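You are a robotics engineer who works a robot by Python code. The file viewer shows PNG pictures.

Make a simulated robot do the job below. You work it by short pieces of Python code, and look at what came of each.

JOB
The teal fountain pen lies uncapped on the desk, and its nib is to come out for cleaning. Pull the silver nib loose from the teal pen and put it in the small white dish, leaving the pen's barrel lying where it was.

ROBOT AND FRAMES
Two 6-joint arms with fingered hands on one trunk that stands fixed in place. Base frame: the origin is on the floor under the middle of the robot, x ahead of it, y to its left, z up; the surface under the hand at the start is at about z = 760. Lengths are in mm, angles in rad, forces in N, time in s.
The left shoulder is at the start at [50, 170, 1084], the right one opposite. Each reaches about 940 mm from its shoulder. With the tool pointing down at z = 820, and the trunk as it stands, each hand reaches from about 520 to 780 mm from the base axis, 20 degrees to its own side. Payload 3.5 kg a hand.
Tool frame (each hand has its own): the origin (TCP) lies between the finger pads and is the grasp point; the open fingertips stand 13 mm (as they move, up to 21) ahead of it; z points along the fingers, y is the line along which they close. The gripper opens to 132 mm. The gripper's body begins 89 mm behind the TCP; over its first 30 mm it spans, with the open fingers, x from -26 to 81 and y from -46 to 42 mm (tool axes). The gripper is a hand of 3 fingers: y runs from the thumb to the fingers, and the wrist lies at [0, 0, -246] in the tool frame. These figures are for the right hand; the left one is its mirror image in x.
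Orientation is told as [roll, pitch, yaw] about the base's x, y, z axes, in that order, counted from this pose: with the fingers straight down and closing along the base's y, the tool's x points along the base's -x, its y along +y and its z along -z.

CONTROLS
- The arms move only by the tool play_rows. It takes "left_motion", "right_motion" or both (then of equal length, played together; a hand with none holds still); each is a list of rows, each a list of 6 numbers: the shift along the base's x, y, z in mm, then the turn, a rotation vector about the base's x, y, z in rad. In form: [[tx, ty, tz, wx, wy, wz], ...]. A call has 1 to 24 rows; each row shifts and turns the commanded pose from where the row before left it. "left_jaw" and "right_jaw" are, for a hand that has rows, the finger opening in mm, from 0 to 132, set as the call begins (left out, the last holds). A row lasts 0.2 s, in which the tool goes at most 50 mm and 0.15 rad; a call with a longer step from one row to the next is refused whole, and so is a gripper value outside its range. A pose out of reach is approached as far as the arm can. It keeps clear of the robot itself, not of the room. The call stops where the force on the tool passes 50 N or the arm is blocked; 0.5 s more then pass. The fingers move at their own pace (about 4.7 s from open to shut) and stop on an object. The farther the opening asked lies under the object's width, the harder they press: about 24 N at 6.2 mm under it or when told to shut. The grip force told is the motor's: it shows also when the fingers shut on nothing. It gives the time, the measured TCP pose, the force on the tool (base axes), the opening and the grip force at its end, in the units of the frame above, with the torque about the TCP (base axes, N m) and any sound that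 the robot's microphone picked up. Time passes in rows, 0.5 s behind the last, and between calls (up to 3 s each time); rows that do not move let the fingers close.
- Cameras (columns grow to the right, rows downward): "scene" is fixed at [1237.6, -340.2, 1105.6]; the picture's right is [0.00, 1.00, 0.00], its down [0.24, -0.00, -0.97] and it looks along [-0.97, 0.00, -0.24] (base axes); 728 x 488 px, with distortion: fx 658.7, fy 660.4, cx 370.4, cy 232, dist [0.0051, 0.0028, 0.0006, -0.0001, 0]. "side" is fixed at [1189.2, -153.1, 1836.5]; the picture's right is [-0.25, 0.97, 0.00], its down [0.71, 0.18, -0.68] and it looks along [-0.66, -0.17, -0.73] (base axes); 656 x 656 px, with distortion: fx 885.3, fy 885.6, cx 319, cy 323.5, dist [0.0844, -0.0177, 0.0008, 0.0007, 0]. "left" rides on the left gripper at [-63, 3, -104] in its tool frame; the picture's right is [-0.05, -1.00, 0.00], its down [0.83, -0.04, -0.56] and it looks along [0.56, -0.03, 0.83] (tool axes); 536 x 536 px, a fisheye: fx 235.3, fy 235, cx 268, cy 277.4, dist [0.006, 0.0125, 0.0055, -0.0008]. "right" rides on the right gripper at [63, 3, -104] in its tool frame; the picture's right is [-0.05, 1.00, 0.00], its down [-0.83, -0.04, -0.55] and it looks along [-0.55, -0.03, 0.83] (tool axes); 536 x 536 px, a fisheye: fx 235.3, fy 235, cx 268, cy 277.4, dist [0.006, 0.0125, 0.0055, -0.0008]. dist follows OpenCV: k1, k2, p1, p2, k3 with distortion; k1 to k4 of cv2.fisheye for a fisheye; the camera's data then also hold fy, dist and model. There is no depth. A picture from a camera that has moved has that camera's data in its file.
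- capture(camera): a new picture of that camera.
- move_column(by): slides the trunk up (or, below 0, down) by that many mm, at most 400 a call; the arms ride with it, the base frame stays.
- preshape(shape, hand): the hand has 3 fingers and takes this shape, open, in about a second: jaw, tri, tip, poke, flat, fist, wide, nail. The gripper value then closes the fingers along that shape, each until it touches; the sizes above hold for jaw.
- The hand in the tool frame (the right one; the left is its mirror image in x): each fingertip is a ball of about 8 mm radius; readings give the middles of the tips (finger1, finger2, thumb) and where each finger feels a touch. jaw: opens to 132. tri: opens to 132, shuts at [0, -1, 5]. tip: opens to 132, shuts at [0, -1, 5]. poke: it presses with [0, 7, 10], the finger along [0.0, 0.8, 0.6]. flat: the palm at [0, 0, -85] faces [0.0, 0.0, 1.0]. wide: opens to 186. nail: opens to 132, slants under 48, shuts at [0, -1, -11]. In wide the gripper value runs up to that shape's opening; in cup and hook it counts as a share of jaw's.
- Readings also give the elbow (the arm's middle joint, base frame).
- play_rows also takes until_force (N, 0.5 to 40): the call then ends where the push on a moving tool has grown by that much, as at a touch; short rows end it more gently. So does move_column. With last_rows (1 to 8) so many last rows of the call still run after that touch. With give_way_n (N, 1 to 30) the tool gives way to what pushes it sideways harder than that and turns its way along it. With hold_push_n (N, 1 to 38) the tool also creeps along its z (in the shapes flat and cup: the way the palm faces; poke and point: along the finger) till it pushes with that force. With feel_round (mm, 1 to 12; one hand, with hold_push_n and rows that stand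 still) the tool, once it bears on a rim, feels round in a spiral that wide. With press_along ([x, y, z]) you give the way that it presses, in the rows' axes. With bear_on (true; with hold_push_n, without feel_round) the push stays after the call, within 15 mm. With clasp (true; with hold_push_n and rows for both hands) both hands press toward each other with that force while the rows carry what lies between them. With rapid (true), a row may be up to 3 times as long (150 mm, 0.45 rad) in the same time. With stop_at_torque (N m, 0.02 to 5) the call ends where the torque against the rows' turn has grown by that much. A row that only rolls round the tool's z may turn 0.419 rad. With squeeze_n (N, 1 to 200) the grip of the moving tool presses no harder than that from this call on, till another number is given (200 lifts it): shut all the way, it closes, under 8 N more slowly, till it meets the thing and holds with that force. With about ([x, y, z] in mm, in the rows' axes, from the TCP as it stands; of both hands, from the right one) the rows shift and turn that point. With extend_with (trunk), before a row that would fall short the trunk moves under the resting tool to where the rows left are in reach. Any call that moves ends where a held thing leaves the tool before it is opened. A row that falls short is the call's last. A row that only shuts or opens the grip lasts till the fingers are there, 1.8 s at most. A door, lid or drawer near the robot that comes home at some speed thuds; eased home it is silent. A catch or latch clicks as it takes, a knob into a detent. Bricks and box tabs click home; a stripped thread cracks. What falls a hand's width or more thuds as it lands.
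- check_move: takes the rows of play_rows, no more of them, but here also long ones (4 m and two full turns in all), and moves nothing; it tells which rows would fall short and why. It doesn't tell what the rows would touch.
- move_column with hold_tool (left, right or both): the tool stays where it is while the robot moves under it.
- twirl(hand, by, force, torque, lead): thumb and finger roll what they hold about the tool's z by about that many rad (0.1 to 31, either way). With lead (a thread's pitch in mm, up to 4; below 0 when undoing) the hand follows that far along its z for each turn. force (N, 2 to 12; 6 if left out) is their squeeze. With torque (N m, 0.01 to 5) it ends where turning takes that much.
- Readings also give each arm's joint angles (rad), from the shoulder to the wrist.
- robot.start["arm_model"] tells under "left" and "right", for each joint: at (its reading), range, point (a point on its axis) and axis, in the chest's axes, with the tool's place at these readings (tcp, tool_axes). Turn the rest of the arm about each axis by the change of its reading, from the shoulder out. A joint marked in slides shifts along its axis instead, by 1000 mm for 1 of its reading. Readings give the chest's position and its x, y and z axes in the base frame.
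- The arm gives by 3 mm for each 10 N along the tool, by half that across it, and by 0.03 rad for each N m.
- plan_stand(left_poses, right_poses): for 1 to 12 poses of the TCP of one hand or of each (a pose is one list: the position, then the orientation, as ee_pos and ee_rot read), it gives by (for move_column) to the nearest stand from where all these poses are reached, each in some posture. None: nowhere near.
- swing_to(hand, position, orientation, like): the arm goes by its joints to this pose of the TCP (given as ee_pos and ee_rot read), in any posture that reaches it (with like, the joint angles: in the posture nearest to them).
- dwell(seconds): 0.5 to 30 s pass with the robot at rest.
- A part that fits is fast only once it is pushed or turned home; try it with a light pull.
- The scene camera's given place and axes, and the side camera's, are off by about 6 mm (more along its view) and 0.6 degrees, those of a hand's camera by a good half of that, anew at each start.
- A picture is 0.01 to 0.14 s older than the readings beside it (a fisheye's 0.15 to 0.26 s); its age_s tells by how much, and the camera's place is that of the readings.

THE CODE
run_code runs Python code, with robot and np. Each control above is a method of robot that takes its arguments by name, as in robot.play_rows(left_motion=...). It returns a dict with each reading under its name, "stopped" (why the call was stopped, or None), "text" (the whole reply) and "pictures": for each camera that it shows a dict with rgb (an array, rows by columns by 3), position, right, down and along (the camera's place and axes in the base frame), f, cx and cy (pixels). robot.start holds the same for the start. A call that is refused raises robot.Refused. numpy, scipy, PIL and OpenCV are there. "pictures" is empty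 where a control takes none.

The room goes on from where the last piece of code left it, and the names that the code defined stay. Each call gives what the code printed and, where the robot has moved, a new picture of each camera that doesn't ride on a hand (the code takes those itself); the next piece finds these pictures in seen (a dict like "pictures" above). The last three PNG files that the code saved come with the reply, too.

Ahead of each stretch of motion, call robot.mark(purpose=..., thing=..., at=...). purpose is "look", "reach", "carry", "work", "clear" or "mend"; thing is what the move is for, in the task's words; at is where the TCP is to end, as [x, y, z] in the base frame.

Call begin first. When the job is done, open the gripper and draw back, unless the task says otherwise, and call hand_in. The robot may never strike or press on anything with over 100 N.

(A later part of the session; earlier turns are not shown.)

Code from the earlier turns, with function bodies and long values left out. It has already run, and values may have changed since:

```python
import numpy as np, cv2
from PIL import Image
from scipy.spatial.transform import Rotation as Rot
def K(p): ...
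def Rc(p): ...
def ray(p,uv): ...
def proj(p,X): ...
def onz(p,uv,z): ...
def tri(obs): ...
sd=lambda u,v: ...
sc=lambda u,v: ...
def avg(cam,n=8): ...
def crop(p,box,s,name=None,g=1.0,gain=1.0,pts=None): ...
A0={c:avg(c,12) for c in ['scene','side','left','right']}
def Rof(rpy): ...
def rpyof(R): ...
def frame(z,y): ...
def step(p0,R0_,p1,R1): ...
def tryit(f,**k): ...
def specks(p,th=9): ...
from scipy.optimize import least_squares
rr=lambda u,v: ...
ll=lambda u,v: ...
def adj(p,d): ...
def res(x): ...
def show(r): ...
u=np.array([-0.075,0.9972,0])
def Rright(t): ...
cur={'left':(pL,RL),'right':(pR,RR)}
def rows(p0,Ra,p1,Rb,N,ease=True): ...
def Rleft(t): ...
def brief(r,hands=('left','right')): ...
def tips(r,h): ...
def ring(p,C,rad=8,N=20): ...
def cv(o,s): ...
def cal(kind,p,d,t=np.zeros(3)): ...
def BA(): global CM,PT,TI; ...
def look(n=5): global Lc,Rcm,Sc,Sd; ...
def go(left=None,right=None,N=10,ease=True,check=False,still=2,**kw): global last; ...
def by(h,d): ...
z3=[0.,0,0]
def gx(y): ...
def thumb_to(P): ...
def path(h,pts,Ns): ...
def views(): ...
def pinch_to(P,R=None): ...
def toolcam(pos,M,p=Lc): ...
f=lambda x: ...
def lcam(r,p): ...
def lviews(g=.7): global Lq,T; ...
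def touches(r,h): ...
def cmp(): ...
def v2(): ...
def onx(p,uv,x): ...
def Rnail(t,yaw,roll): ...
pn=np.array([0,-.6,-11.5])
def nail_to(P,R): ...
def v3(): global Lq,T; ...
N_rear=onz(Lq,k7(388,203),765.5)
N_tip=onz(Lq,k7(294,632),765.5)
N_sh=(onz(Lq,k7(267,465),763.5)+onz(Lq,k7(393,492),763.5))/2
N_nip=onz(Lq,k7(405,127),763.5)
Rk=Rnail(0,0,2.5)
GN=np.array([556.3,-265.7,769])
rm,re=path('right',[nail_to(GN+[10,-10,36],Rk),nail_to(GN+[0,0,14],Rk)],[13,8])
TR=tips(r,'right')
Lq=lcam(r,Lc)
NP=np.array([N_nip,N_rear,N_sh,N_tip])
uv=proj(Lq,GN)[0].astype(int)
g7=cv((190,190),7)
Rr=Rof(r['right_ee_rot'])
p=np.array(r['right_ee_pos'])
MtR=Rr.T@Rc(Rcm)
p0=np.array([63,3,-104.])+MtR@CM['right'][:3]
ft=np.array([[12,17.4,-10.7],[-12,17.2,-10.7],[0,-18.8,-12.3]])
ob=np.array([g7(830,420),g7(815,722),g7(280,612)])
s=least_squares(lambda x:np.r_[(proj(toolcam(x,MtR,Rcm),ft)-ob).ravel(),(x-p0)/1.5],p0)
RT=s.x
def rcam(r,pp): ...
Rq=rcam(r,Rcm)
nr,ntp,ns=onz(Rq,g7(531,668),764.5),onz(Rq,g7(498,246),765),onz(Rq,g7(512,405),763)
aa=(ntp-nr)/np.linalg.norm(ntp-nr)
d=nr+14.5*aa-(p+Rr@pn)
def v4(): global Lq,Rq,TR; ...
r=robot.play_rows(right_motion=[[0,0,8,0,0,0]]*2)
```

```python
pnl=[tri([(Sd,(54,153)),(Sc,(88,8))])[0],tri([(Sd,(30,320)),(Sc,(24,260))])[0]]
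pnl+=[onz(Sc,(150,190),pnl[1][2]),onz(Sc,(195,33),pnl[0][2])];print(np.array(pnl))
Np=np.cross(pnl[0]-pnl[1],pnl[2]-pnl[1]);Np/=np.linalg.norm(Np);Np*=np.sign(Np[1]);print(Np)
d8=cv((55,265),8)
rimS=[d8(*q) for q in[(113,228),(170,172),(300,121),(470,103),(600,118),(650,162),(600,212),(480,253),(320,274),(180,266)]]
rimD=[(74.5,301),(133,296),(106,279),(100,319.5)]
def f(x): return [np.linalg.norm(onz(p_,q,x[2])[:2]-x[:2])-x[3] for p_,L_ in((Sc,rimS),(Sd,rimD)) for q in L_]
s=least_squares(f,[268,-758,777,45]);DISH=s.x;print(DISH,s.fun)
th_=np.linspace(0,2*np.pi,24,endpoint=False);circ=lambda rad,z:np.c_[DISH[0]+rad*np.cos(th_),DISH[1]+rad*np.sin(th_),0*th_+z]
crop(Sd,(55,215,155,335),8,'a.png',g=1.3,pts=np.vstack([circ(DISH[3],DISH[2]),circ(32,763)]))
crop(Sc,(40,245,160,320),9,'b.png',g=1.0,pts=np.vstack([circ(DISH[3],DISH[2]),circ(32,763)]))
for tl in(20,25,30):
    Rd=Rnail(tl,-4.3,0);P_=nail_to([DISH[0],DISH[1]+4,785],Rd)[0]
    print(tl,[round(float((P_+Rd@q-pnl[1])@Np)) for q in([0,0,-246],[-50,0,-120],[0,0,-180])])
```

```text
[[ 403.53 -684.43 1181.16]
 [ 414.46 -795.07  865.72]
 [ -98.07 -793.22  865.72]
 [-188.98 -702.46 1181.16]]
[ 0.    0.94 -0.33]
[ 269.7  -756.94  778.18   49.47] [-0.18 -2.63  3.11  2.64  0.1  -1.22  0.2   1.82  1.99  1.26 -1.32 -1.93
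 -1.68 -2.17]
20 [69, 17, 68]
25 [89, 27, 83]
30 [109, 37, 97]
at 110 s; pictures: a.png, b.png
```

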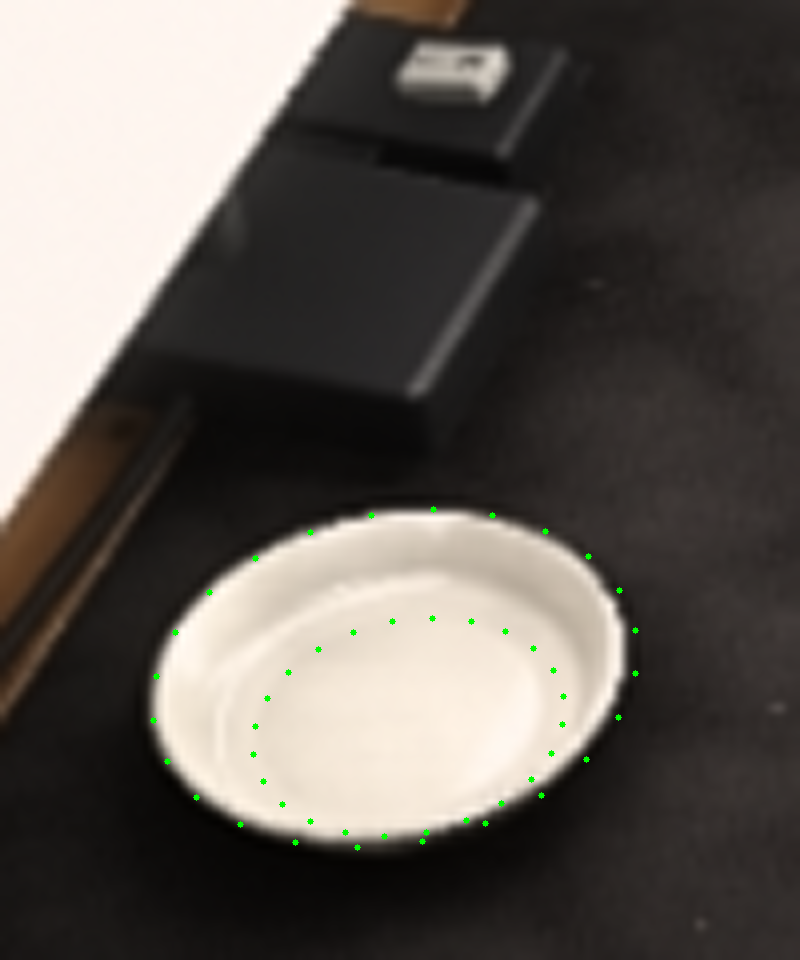

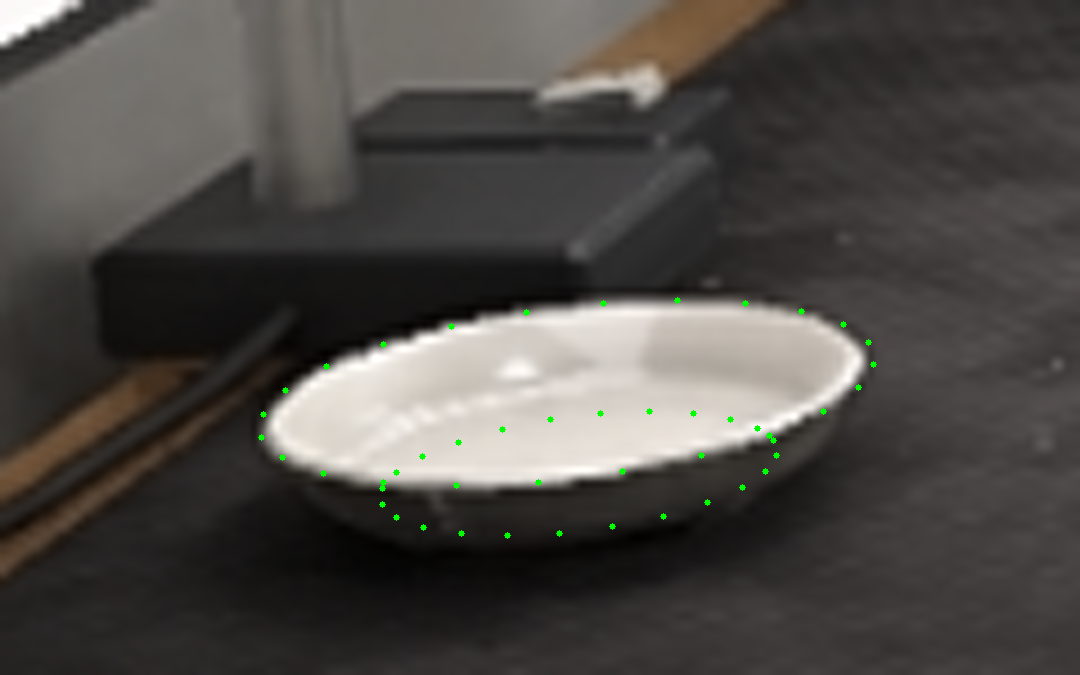

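```python
Rd=Rnail(28,-4.3,2.5);cur['right']=(np.array([556,-269.7,773.5]),Rk)
P0_=np.array([555.5,-269.7,785]);P3_=np.array([266,-752,808]);P1_=P0_+[-40,-70,70];P2_=P3_+[45,110,45]
Nn=20;tt=np.linspace(0,1,Nn+1)[1:];ss=0.7*tt+0.3*(3*tt**2-2*tt**3)
rv=Rot.from_matrix(Rd@Rk.T).as_rotvec()
pts_=[nail_to((1-s)**3*P0_+3*s*(1-s)**2*P1_+3*s*s*(1-s)*P2_+s**3*P3_,Rot.from_rotvec(rv*min(1,s/0.8)).as_matrix()@Rk) for s in ss]
rm,re=path('right',pts_,[1]*Nn);print(max(np.linalg.norm(x[:3]) for x in rm))
c_=tryit(robot.check_move,right_motion=rm+[[0,-5,-26,0,0,0]]);print(c_)
if c_.startswith('every'):
    robot.mark(purpose='carry',thing='silver nib',at=list(map(float,nail_to([265,-757,783],Rd)[0])))
    r=robot.play_rows(right_motion=rm+[[0.]*6]*2);cur['right']=re;brief(r,['right'])
    look();TR=tips(r,'right');print(TR);Rq=rcam(r,Rcm)
    crop(Rq,(130,130,410,410),4,'a.png',g=1.0,pts=np.vstack([circ(48,778)]))
    crop(Sc,(20,130,260,330),5,'b.png',g=.8);crop(Sd,(40,170,220,350),6,'c.png',g=.9)
```

```text
40.34979271312965
every row is in reach
right fingertips at the last pose, as now bent (base frame): [[275.0, -747.0, 775.0], [275.0, -768.0, 786.0], [257.0, -757.0, 781.0]]
t 112.7 stopped stopped in row 12 (right hand): the held thing left the tool; the commanded pose is now the measured one
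  right_ee_pos [387.0, -543.9, 827.4]
  right_ee_rot [0.044, -0.348, -1.565]
  right_contact_force [-0.8, -0.4, 0.6]
  right_ft_torque [0.01, -0.03, 0.0]
  right_width 0.0
  right_gripper_force 4.8
  right_fingertips [[11.9, 4.6, -11.5], [-11.0, 4.5, -12.1], [0.1, -7.9, -14.0]]
  right_joint angles [0.73, 1.517, 0.0, 0.016, -0.237, -1.253, -0.698]
  right joints allow a turn about the tool's z of [3.665, -2.269]
  stopped in row 12 (right hand) the held thing left the tool; the commanded pose is now the measured one
[[ 391.   -528.7   834.33]
 [ 391.   -550.03  842.7 ]
 [ 378.46 -539.2   840.19]]
at 113 s; pictures: scene, side, a.png, b.png, c.png
```

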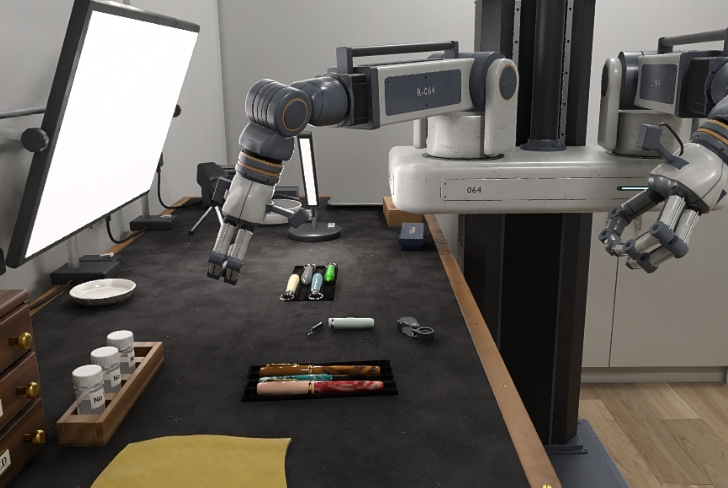

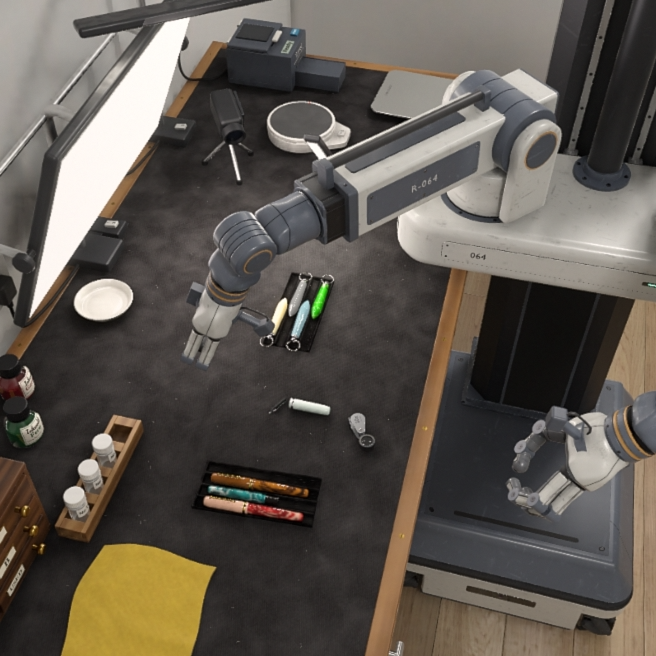

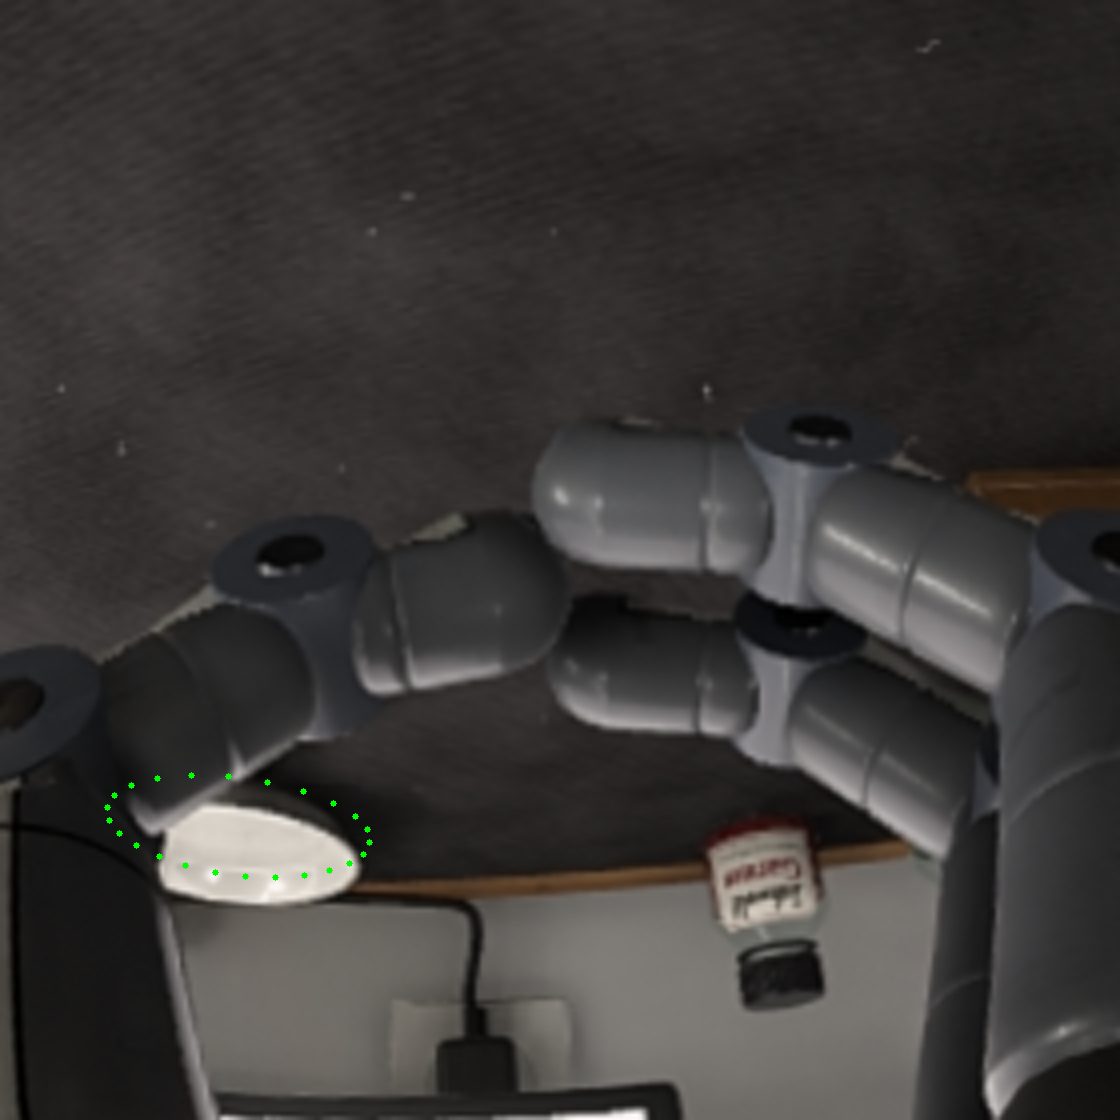

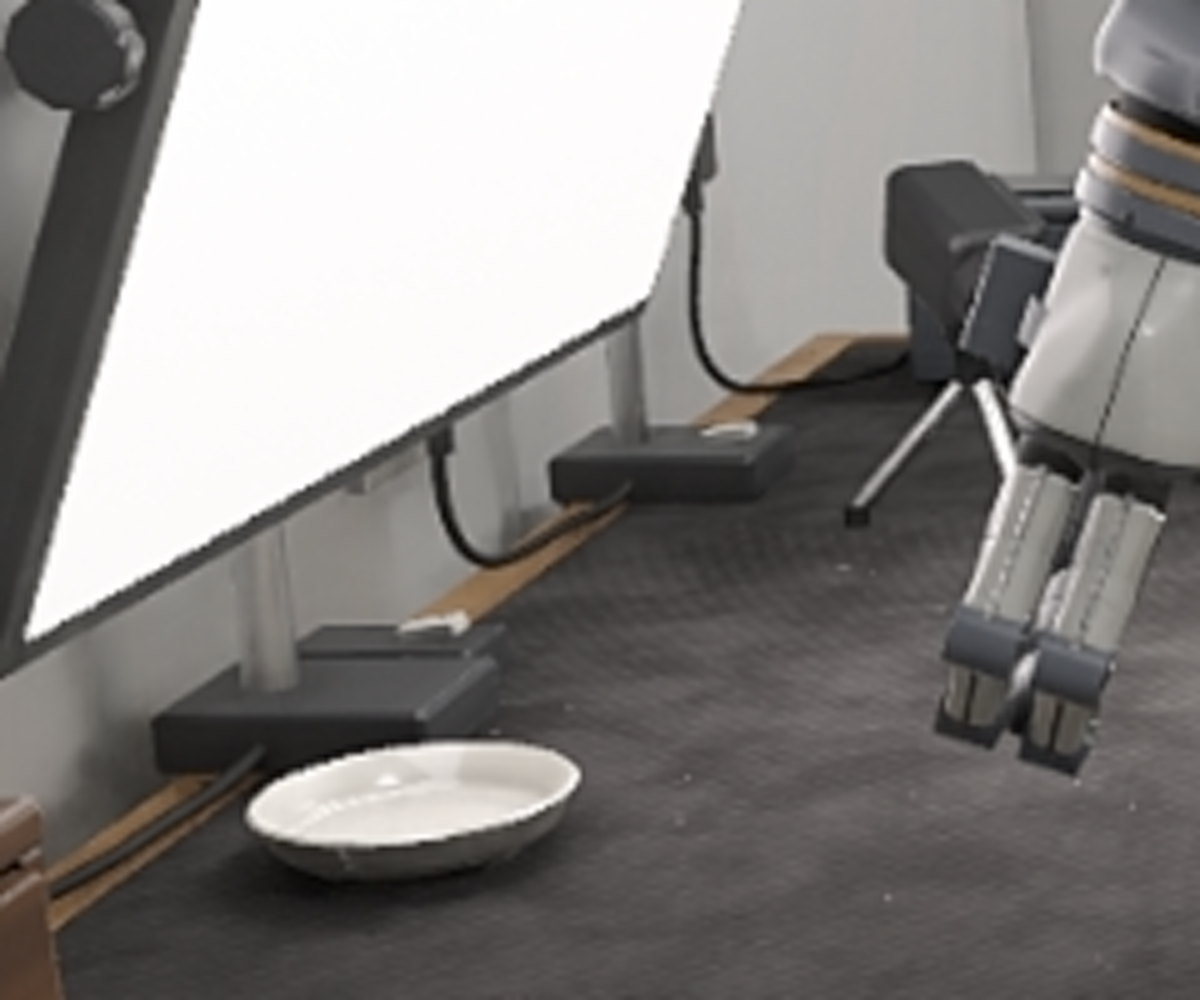

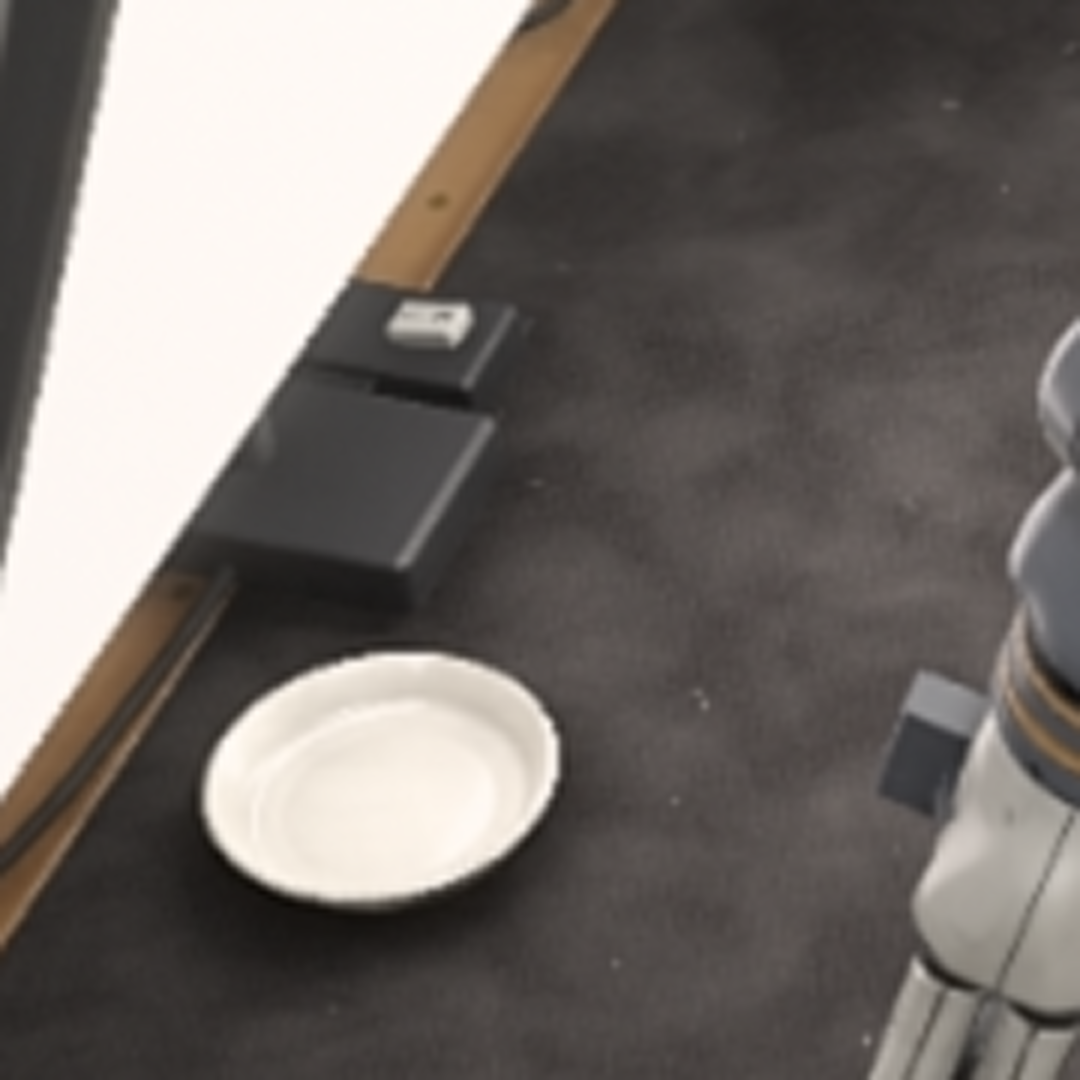

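```python
cur['right']=(np.array(r['right_ee_pos']),Rof(r['right_ee_rot']))
look(10)
Rq=rcam(r,Rcm);Lq=lcam(r,Lc)
crop(Sc,(280,300,400,360),10,'a.png',g=.7)
crop(Sd,(245,375,345,445),12,'b.png',g=.7)
crop(Rq,(0,0,536,536),2,'c.png',g=.7,pts=[[400,-410,763]])
print(proj(Rq,[400,-410,763]),proj(Lq,[400,-410,763]))
```

```text
[[281.43 -28.46]] [[367.73 101.08]]
at 113 s; pictures: a.png, b.png, c.png
```

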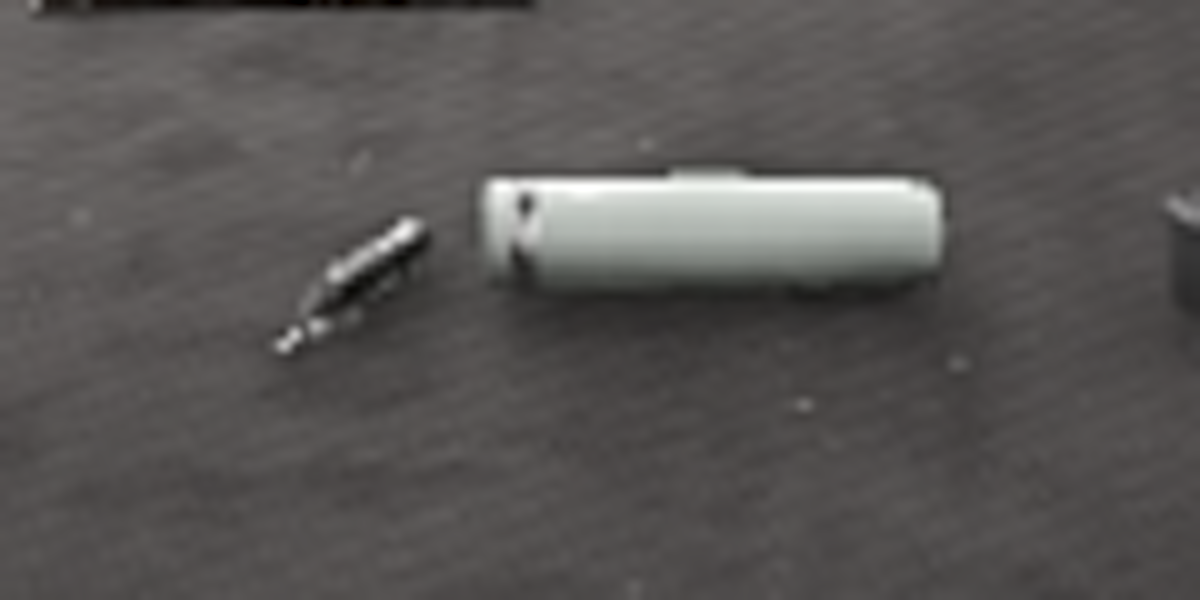

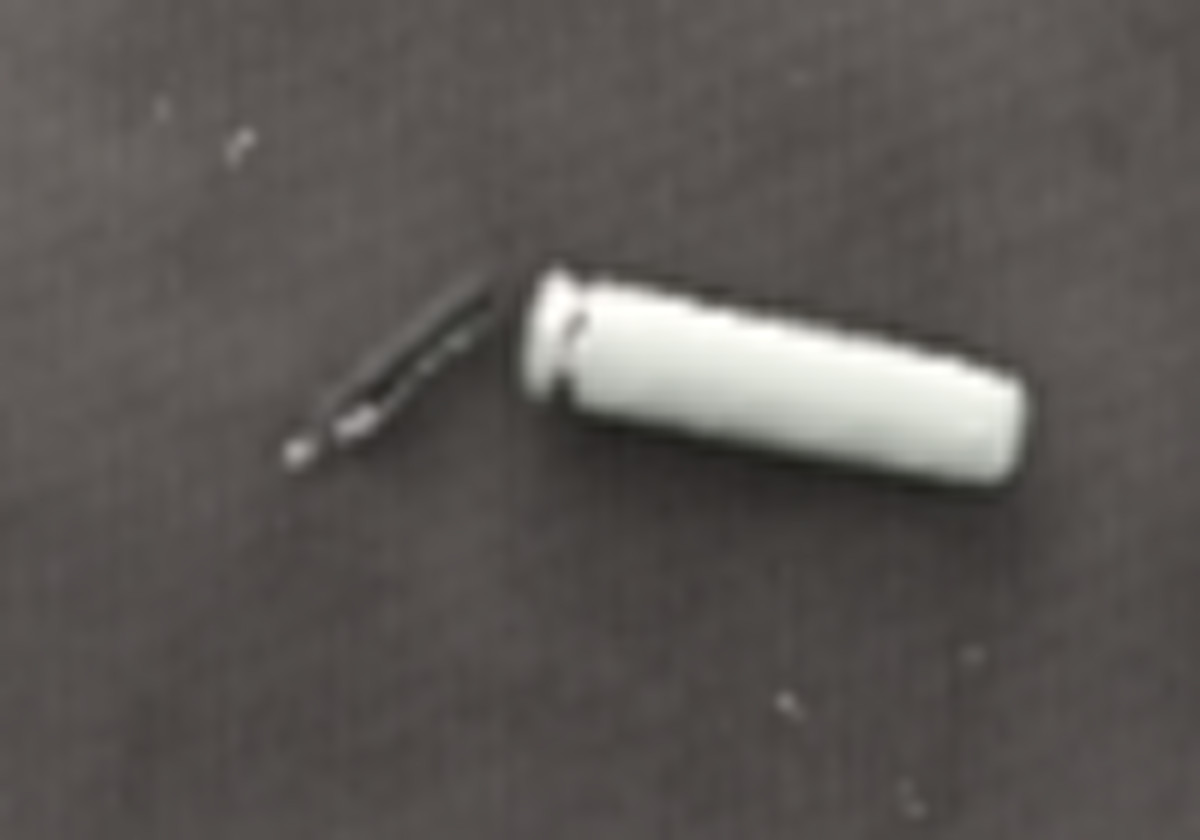

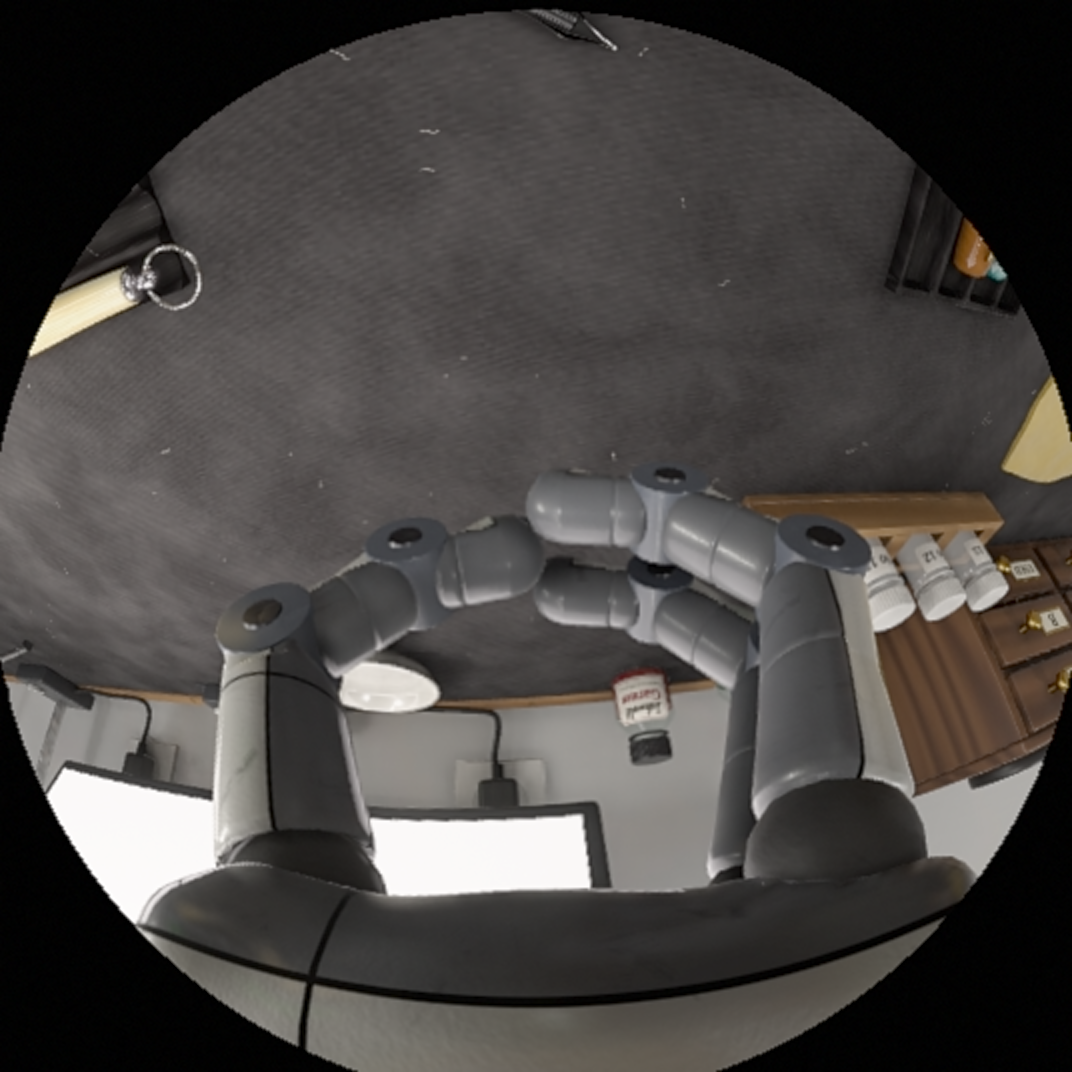

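```python
a=cv((280,300),10);b=cv((245,375),12)
print('tip',tri([(Sc,a(283,346)),(Sd,b(294,453))]),onz(Sc,a(283,346),762),onz(Sd,b(294,453),762),onz(Rq,(307.5,24),762))
print('rear',tri([(Sc,a(415,238)),(Sd,b(482,305))]),onz(Sc,a(415,238),763.3),onz(Sd,b(482,305),763.3))
print('cap',tri([(Sc,a(486,232)),(Sd,b(537,332))]),tri([(Sc,a(941,235)),(Sd,b(1018,430))]))
crop(Rq,(250,0,330,40),14,'a.png',g=.6)
crop(Lq,(330,70,410,130),14,'b.png',g=.6)
im=np.vstack([crop(A0['side'],(245,375,345,445),8,g=.7),crop(Sd,(245,375,345,445),8,g=.7)]);Image.fromarray(im).save('c.png')
```

```text
tip (array([ 415.13, -426.03,  760.21]), [0.4, 0.4]) [ 419.69 -425.19  762.  ] [ 416.33 -426.    762.  ] [ 412.7  -436.91  762.  ]
rear (array([ 390.34, -408.95,  765.63]), [0.3, 0.3]) [ 384.34 -409.64  763.3 ] [ 388.66 -409.26  763.3 ]
cap (array([ 395.15, -399.49,  768.61]), [0.5, 0.5]) (array([ 394.25, -336.64,  767.64]), [0.7, 0.7])
at 113 s; pictures: a.png, b.png, c.png
```

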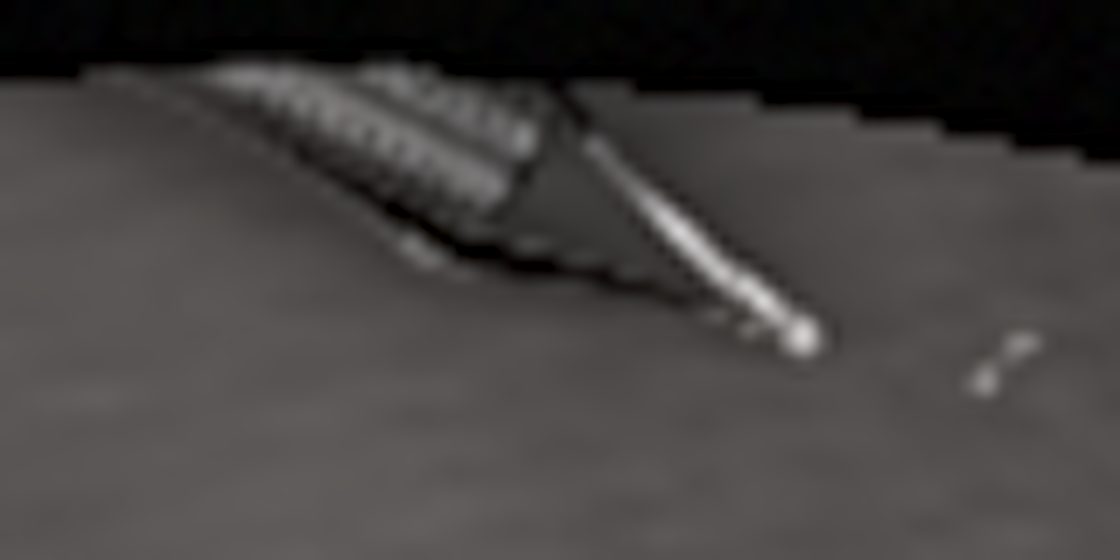

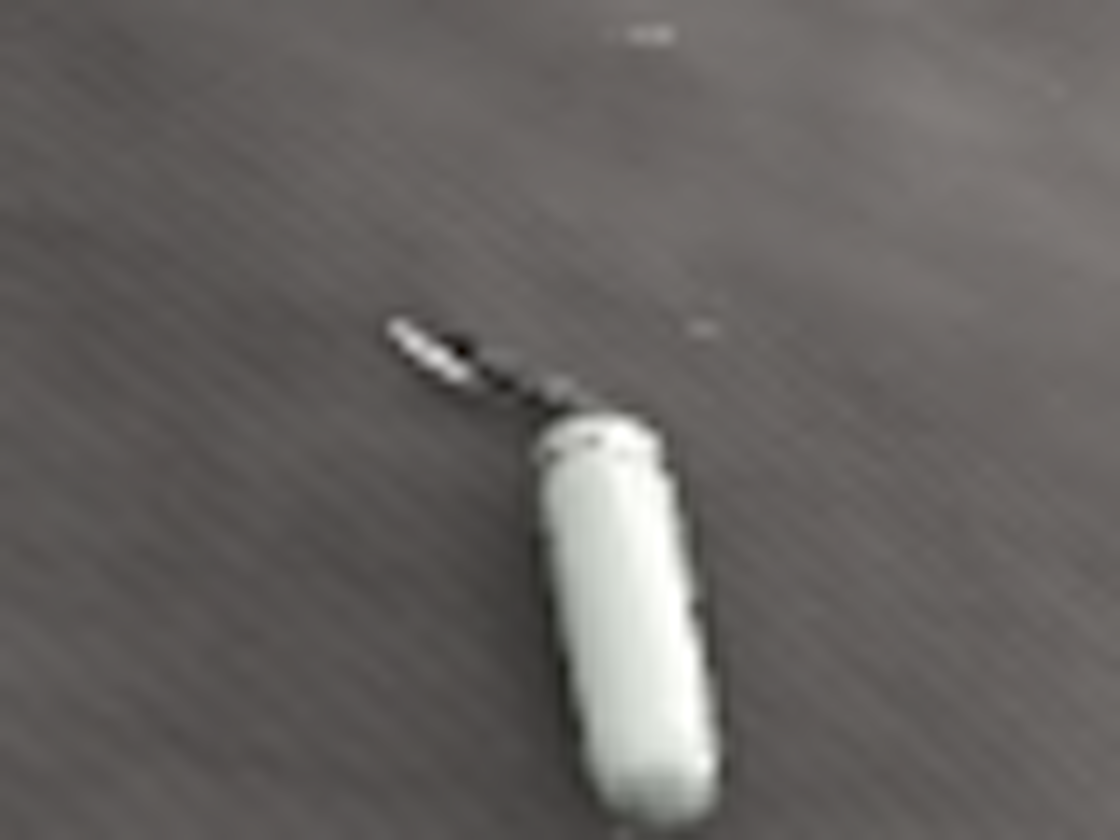

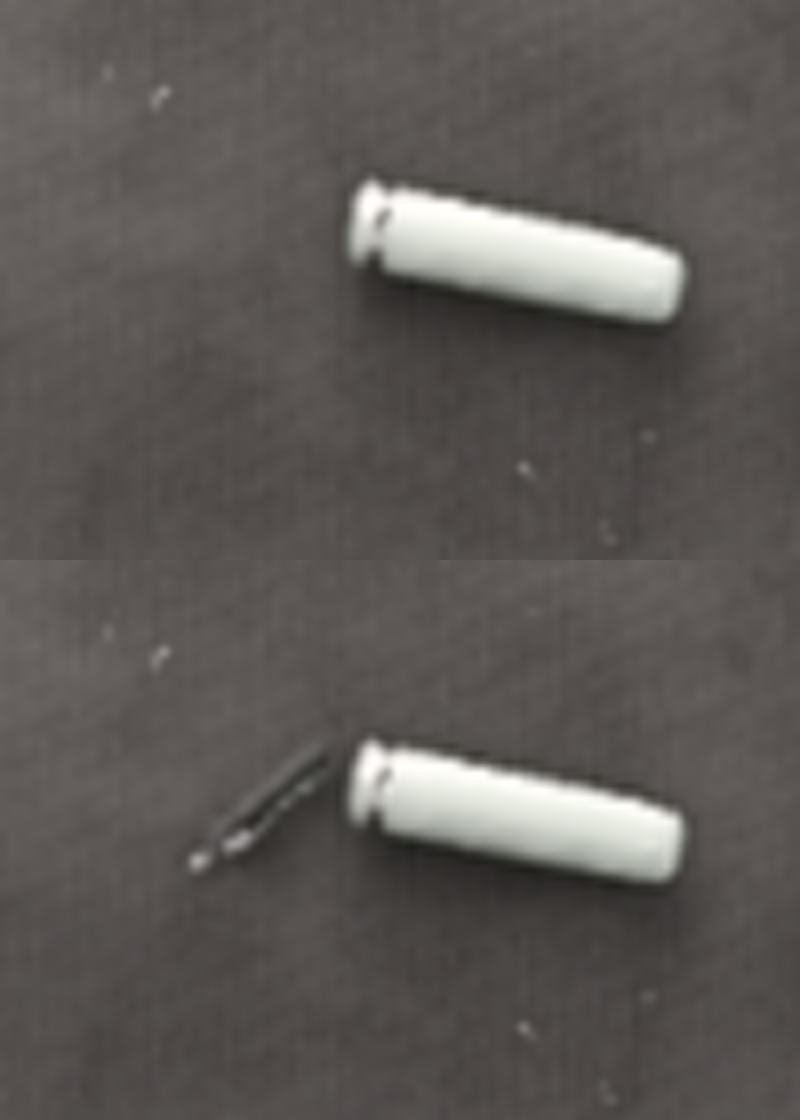

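```python
rc=robot.capture(camera='right')
print(rc['text'])
print(onz(Rcm,(307.5,24),762), Rcm['position'],Rq['position'])
print(onz(Lq,cv((330,70),14)(397,326),762),onz(Lc,cv((330,70),14)(397,326),762))
print(robot.start['arm_model']['right'])
```

```text
taken
[ 412.89 -438.56  762.  ] [ 384.11 -455.3   905.53] [ 384.09 -453.35  903.44]
[ 416.13 -429.47  762.  ] [ 417.23 -427.47  762.  ]
{'at': [0.75468, 1.88653, 0.0, 0.11711, 0.0, -1.88653, -2.32478], 'range': [[-1.8675, 1.8675], [0.66323, 2.40855], [0.0, 0.0], [0.0, 0.27925], [-2.86234, 2.86234], [-2.00713, 2.00713], [-3.00197, 3.00197]], 'point': [[49.3, -169.3, -129.1], [49.2, -169.2, 0.9], [256.9, -364.5, 94.3], [351.8, -453.8, 137.1], [351.8, -453.8, 137.1], [421.0, -518.9, 168.2], [421.1, -518.9, 103.2]], 'axis': [[0.0008, -0.0007, -1.0], [-0.685, -0.7285, 0.0], [0.0, 0.0, 0.0], [0.6923, -0.651, 0.3115], [0.6923, -0.651, 0.3115], [-0.685, -0.7285, 0.0], [0.0008, -0.0007, -1.0]], 'slides': [False, False, False, True, False, False, False], 'tcp': [421.2, -519.1, -78.1], 'tool_axes': [[-1.0, 0.0006, -0.0008], [0.0006, 1.0, -0.0007], [0.0008, -0.0007, -1.0]]}
at 113 s; pictures: none, as the robot has not moved
```

```python
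NR=np.array([388.,-409.2,763]);NT=np.array([416.3,-426.5,763]);dn=(NT-NR)/np.linalg.norm(NT-NR)
print(np.degrees(np.arctan2(dn[1],dn[0])))
Rp=Rnail(0,-132,2.5);print(Rp)
C=NR+dn*16.5
hov=nail_to([C[0],C[1],794],Rp)
print(go(right=hov,N=20,check=True))
# clearance to light panel for candidate release attitudes
body=np.array([[x,y,z] for x in(-28,81) for y in(-46,46) for z in(-89,-125)]+[[x,y,z] for x in(-45,45) for y in(-50,50) for z in(-140,-250)]+[[x,y,-50] for x in(-24,24) for y in(-62,62)],float)
npn=np.array([0,.94,-.33])
for t in(35,40,45,50):
  for yw in(-150,-165,-184):
    Rr=Rnail(-t,yw,2.5);p,_=nail_to([270,-753,779],Rr)
    W=p+body@Rr.T
    print(t,yw,((W-[414,-795,866])@npn).min().round(0),W[:,2].min().round(0),Rr[:,2])
Rd2=Rnail(-42,-175,2.5)
rw,e=path('right',[hov,nail_to([C[0],C[1],769],Rp),nail_to([C[0],C[1],785],Rp),nail_to([300,-680,802],Rnail(-35,-168,2.5)),nail_to([270,-753,802],Rd2),nail_to([270,-753,780],Rd2)],[4,1,1,5,2,1])
print(tryit(robot.check_move,right_motion=rw))
crop(Sd,(0,200,400,520),3,'a.png',g=.7,pts=[[400,-418,761],[350,-550,761],[300,-680,761],[270,-753,764]])
crop(Sc,(0,60,420,400),3,'b.png',g=.7,pts=[[400,-418,761],[350,-550,761],[300,-680,761],[270,-753,764]])
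```

```text
-31.43775423555068
[[ 0.79 -0.61 -0.03]
 [-0.61 -0.79 -0.03]
 [ 0.    0.04 -1.  ]]
every row is in reach
right fingertips at the last pose, as now bent (base frame): [[408.0, -430.0, 794.0], [389.0, -415.0, 794.0], [406.0, -412.0, 796.0]]
35 -150 -8.0 794.0 [ 0.29 -0.49 -0.82]
35 -165 -1.0 794.0 [ 0.16 -0.55 -0.82]
35 -184 10.0 794.0 [-0.03 -0.57 -0.82]
40 -150 -1.0 790.0 [ 0.33 -0.55 -0.77]
40 -165 7.0 790.0 [ 0.18 -0.62 -0.77]
40 -184 19.0 790.0 [-0.03 -0.64 -0.77]
45 -150 7.0 787.0 [ 0.37 -0.6  -0.71]
45 -165 15.0 787.0 [ 0.2  -0.68 -0.71]
45 -184 28.0 787.0 [-0.03 -0.71 -0.71]
50 -150 14.0 783.0 [ 0.41 -0.65 -0.64]
50 -165 24.0 783.0 [ 0.23 -0.73 -0.64]
50 -184 37.0 783.0 [-0.02 -0.77 -0.64]
right hand would fall short: row 8, 9 (row 8: joint 3 at its end (1 is at the shoulder); short by 28.0 mm and 0.087 rad; another posture of the arm reaches the last pose; with extend_with the robot looks for a place from which the rows are in reach)
right fingertips at the last pose, as now bent (base frame): [[266.0, -763.0, 789.0], [262.0, -745.0, 772.0], [276.0, -751.0, 781.0]]
at 113 s; pictures: scene, side, a.png, b.png
```

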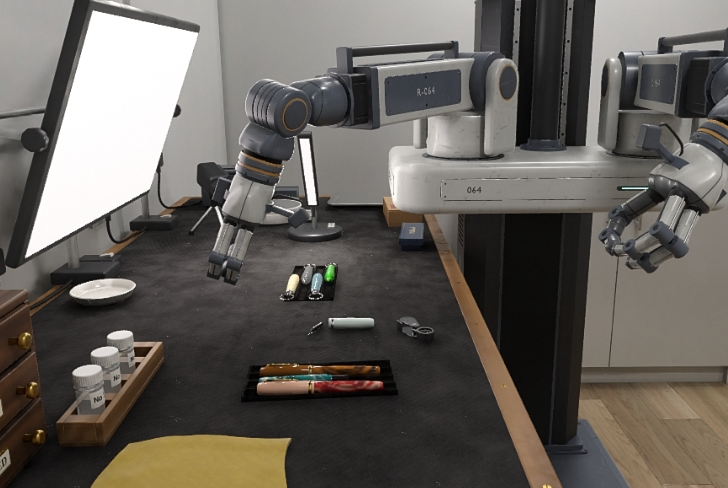

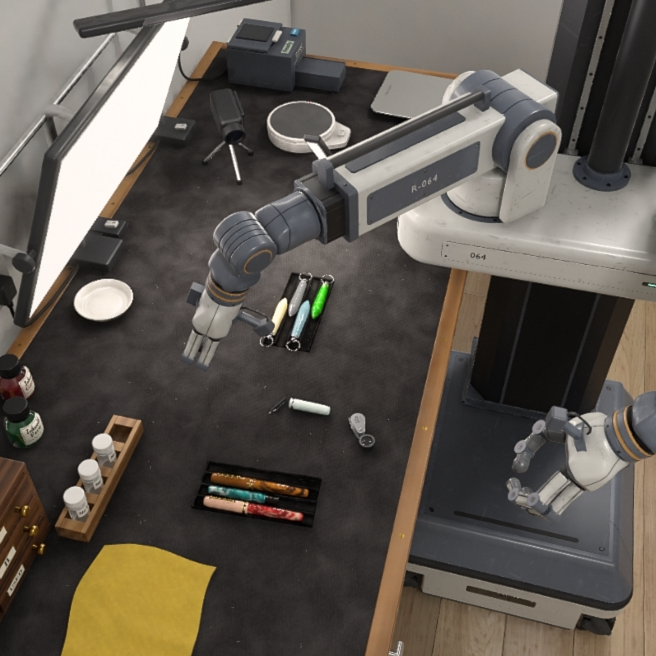

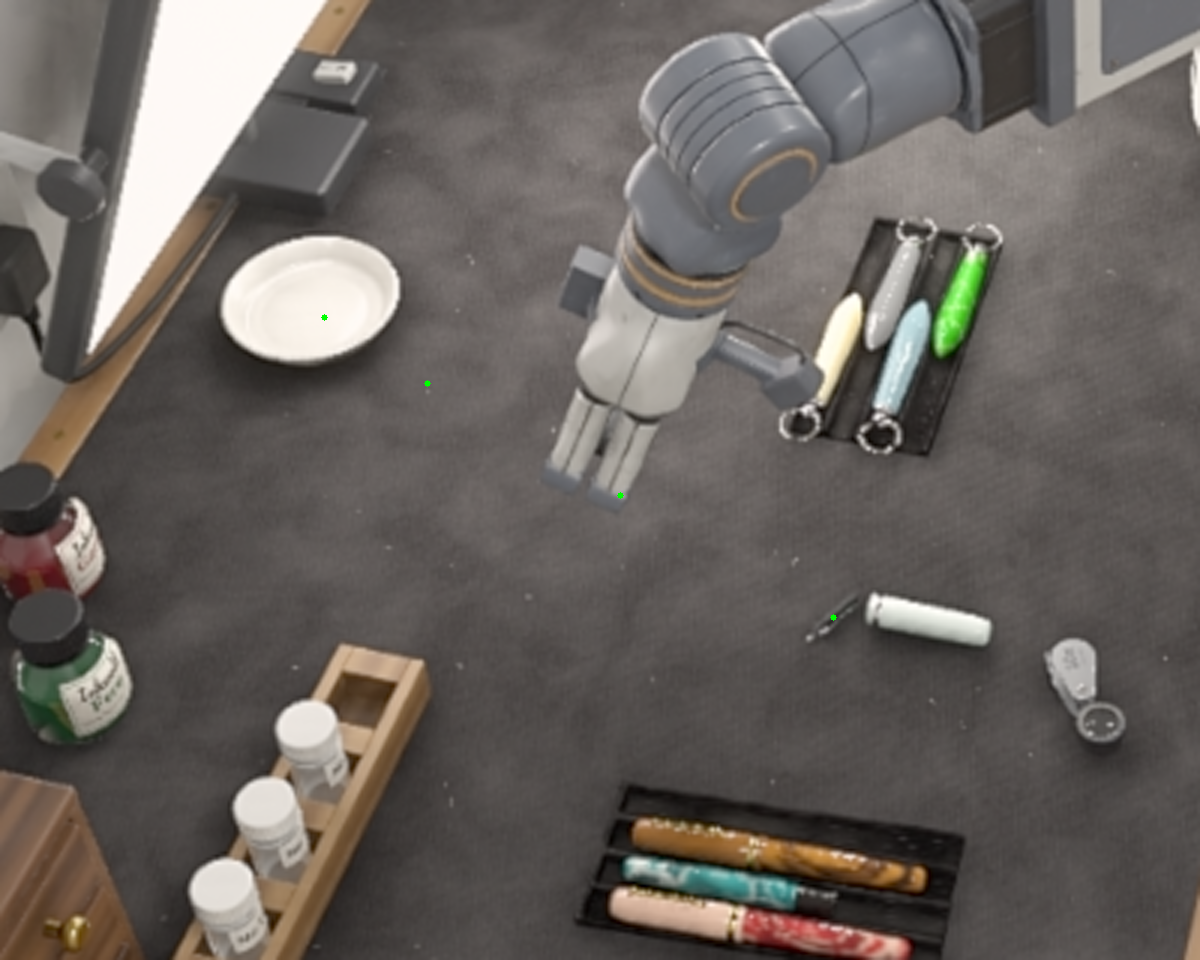

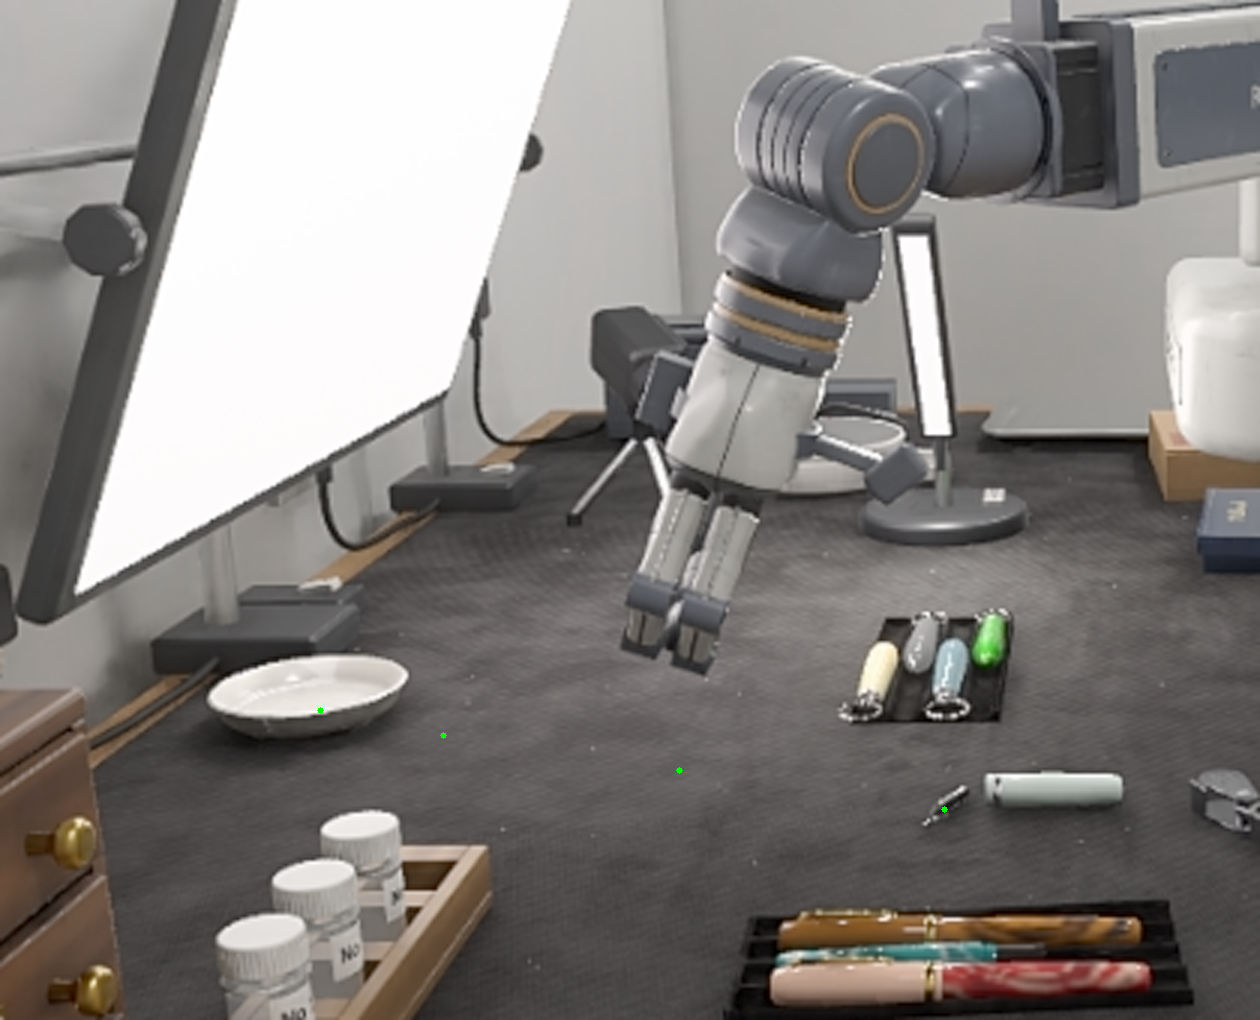

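```python
robot.mark(purpose='mend',thing='silver nib',at=[float(v) for v in nail_to([C[0],C[1],770],Rp)[0]])
r=go(right=hov,N=20,right_jaw=17);brief(r,['right'])
look(8);TR=tips(r,'right');Lq=lcam(r,Lc);Rq=rcam(r,Rcm);print(TR)
crop(Rq,(170,160,390,350),6,'a.png',g=.7,pts=np.vstack([ring(Rq,c_) for c_ in TR]+[NR,NT]))
crop(Sc,(260,260,380,350),10,'b.png',g=.6,pts=TR)
crop(Lq,(320,60,420,135),12,'c.png',g=.6,pts=TR)
```

```text
t 117.4 stopped None
  right_ee_pos [400.6, -418.6, 782.3]
  right_ee_rot [0.045, -0.001, 2.487]
  right_contact_force [0.0, -0.1, -0.5]
  right_mean force [0.44, -0.17, 0.01]
  right_ft_torque [0.04, -0.01, -0.01]
  right_width 16.4
  right_gripper_force 0.1
  right_fingertips [[12.4, 16.3, -10.6], [-11.4, 15.8, -11.3], [-0.9, -18.0, -12.0]]
  right_joint angles [0.592, 1.447, 0.0, 0.014, -0.045, -1.45, 1.641]
  right joints allow a turn about the tool's z of [1.222, -4.538]
[[ 400.82 -438.7   793.61]
 [ 382.27 -423.78  794.31]
 [ 411.17 -403.37  793.48]]
at 117 s; pictures: scene, side, a.png, b.png, c.png
```

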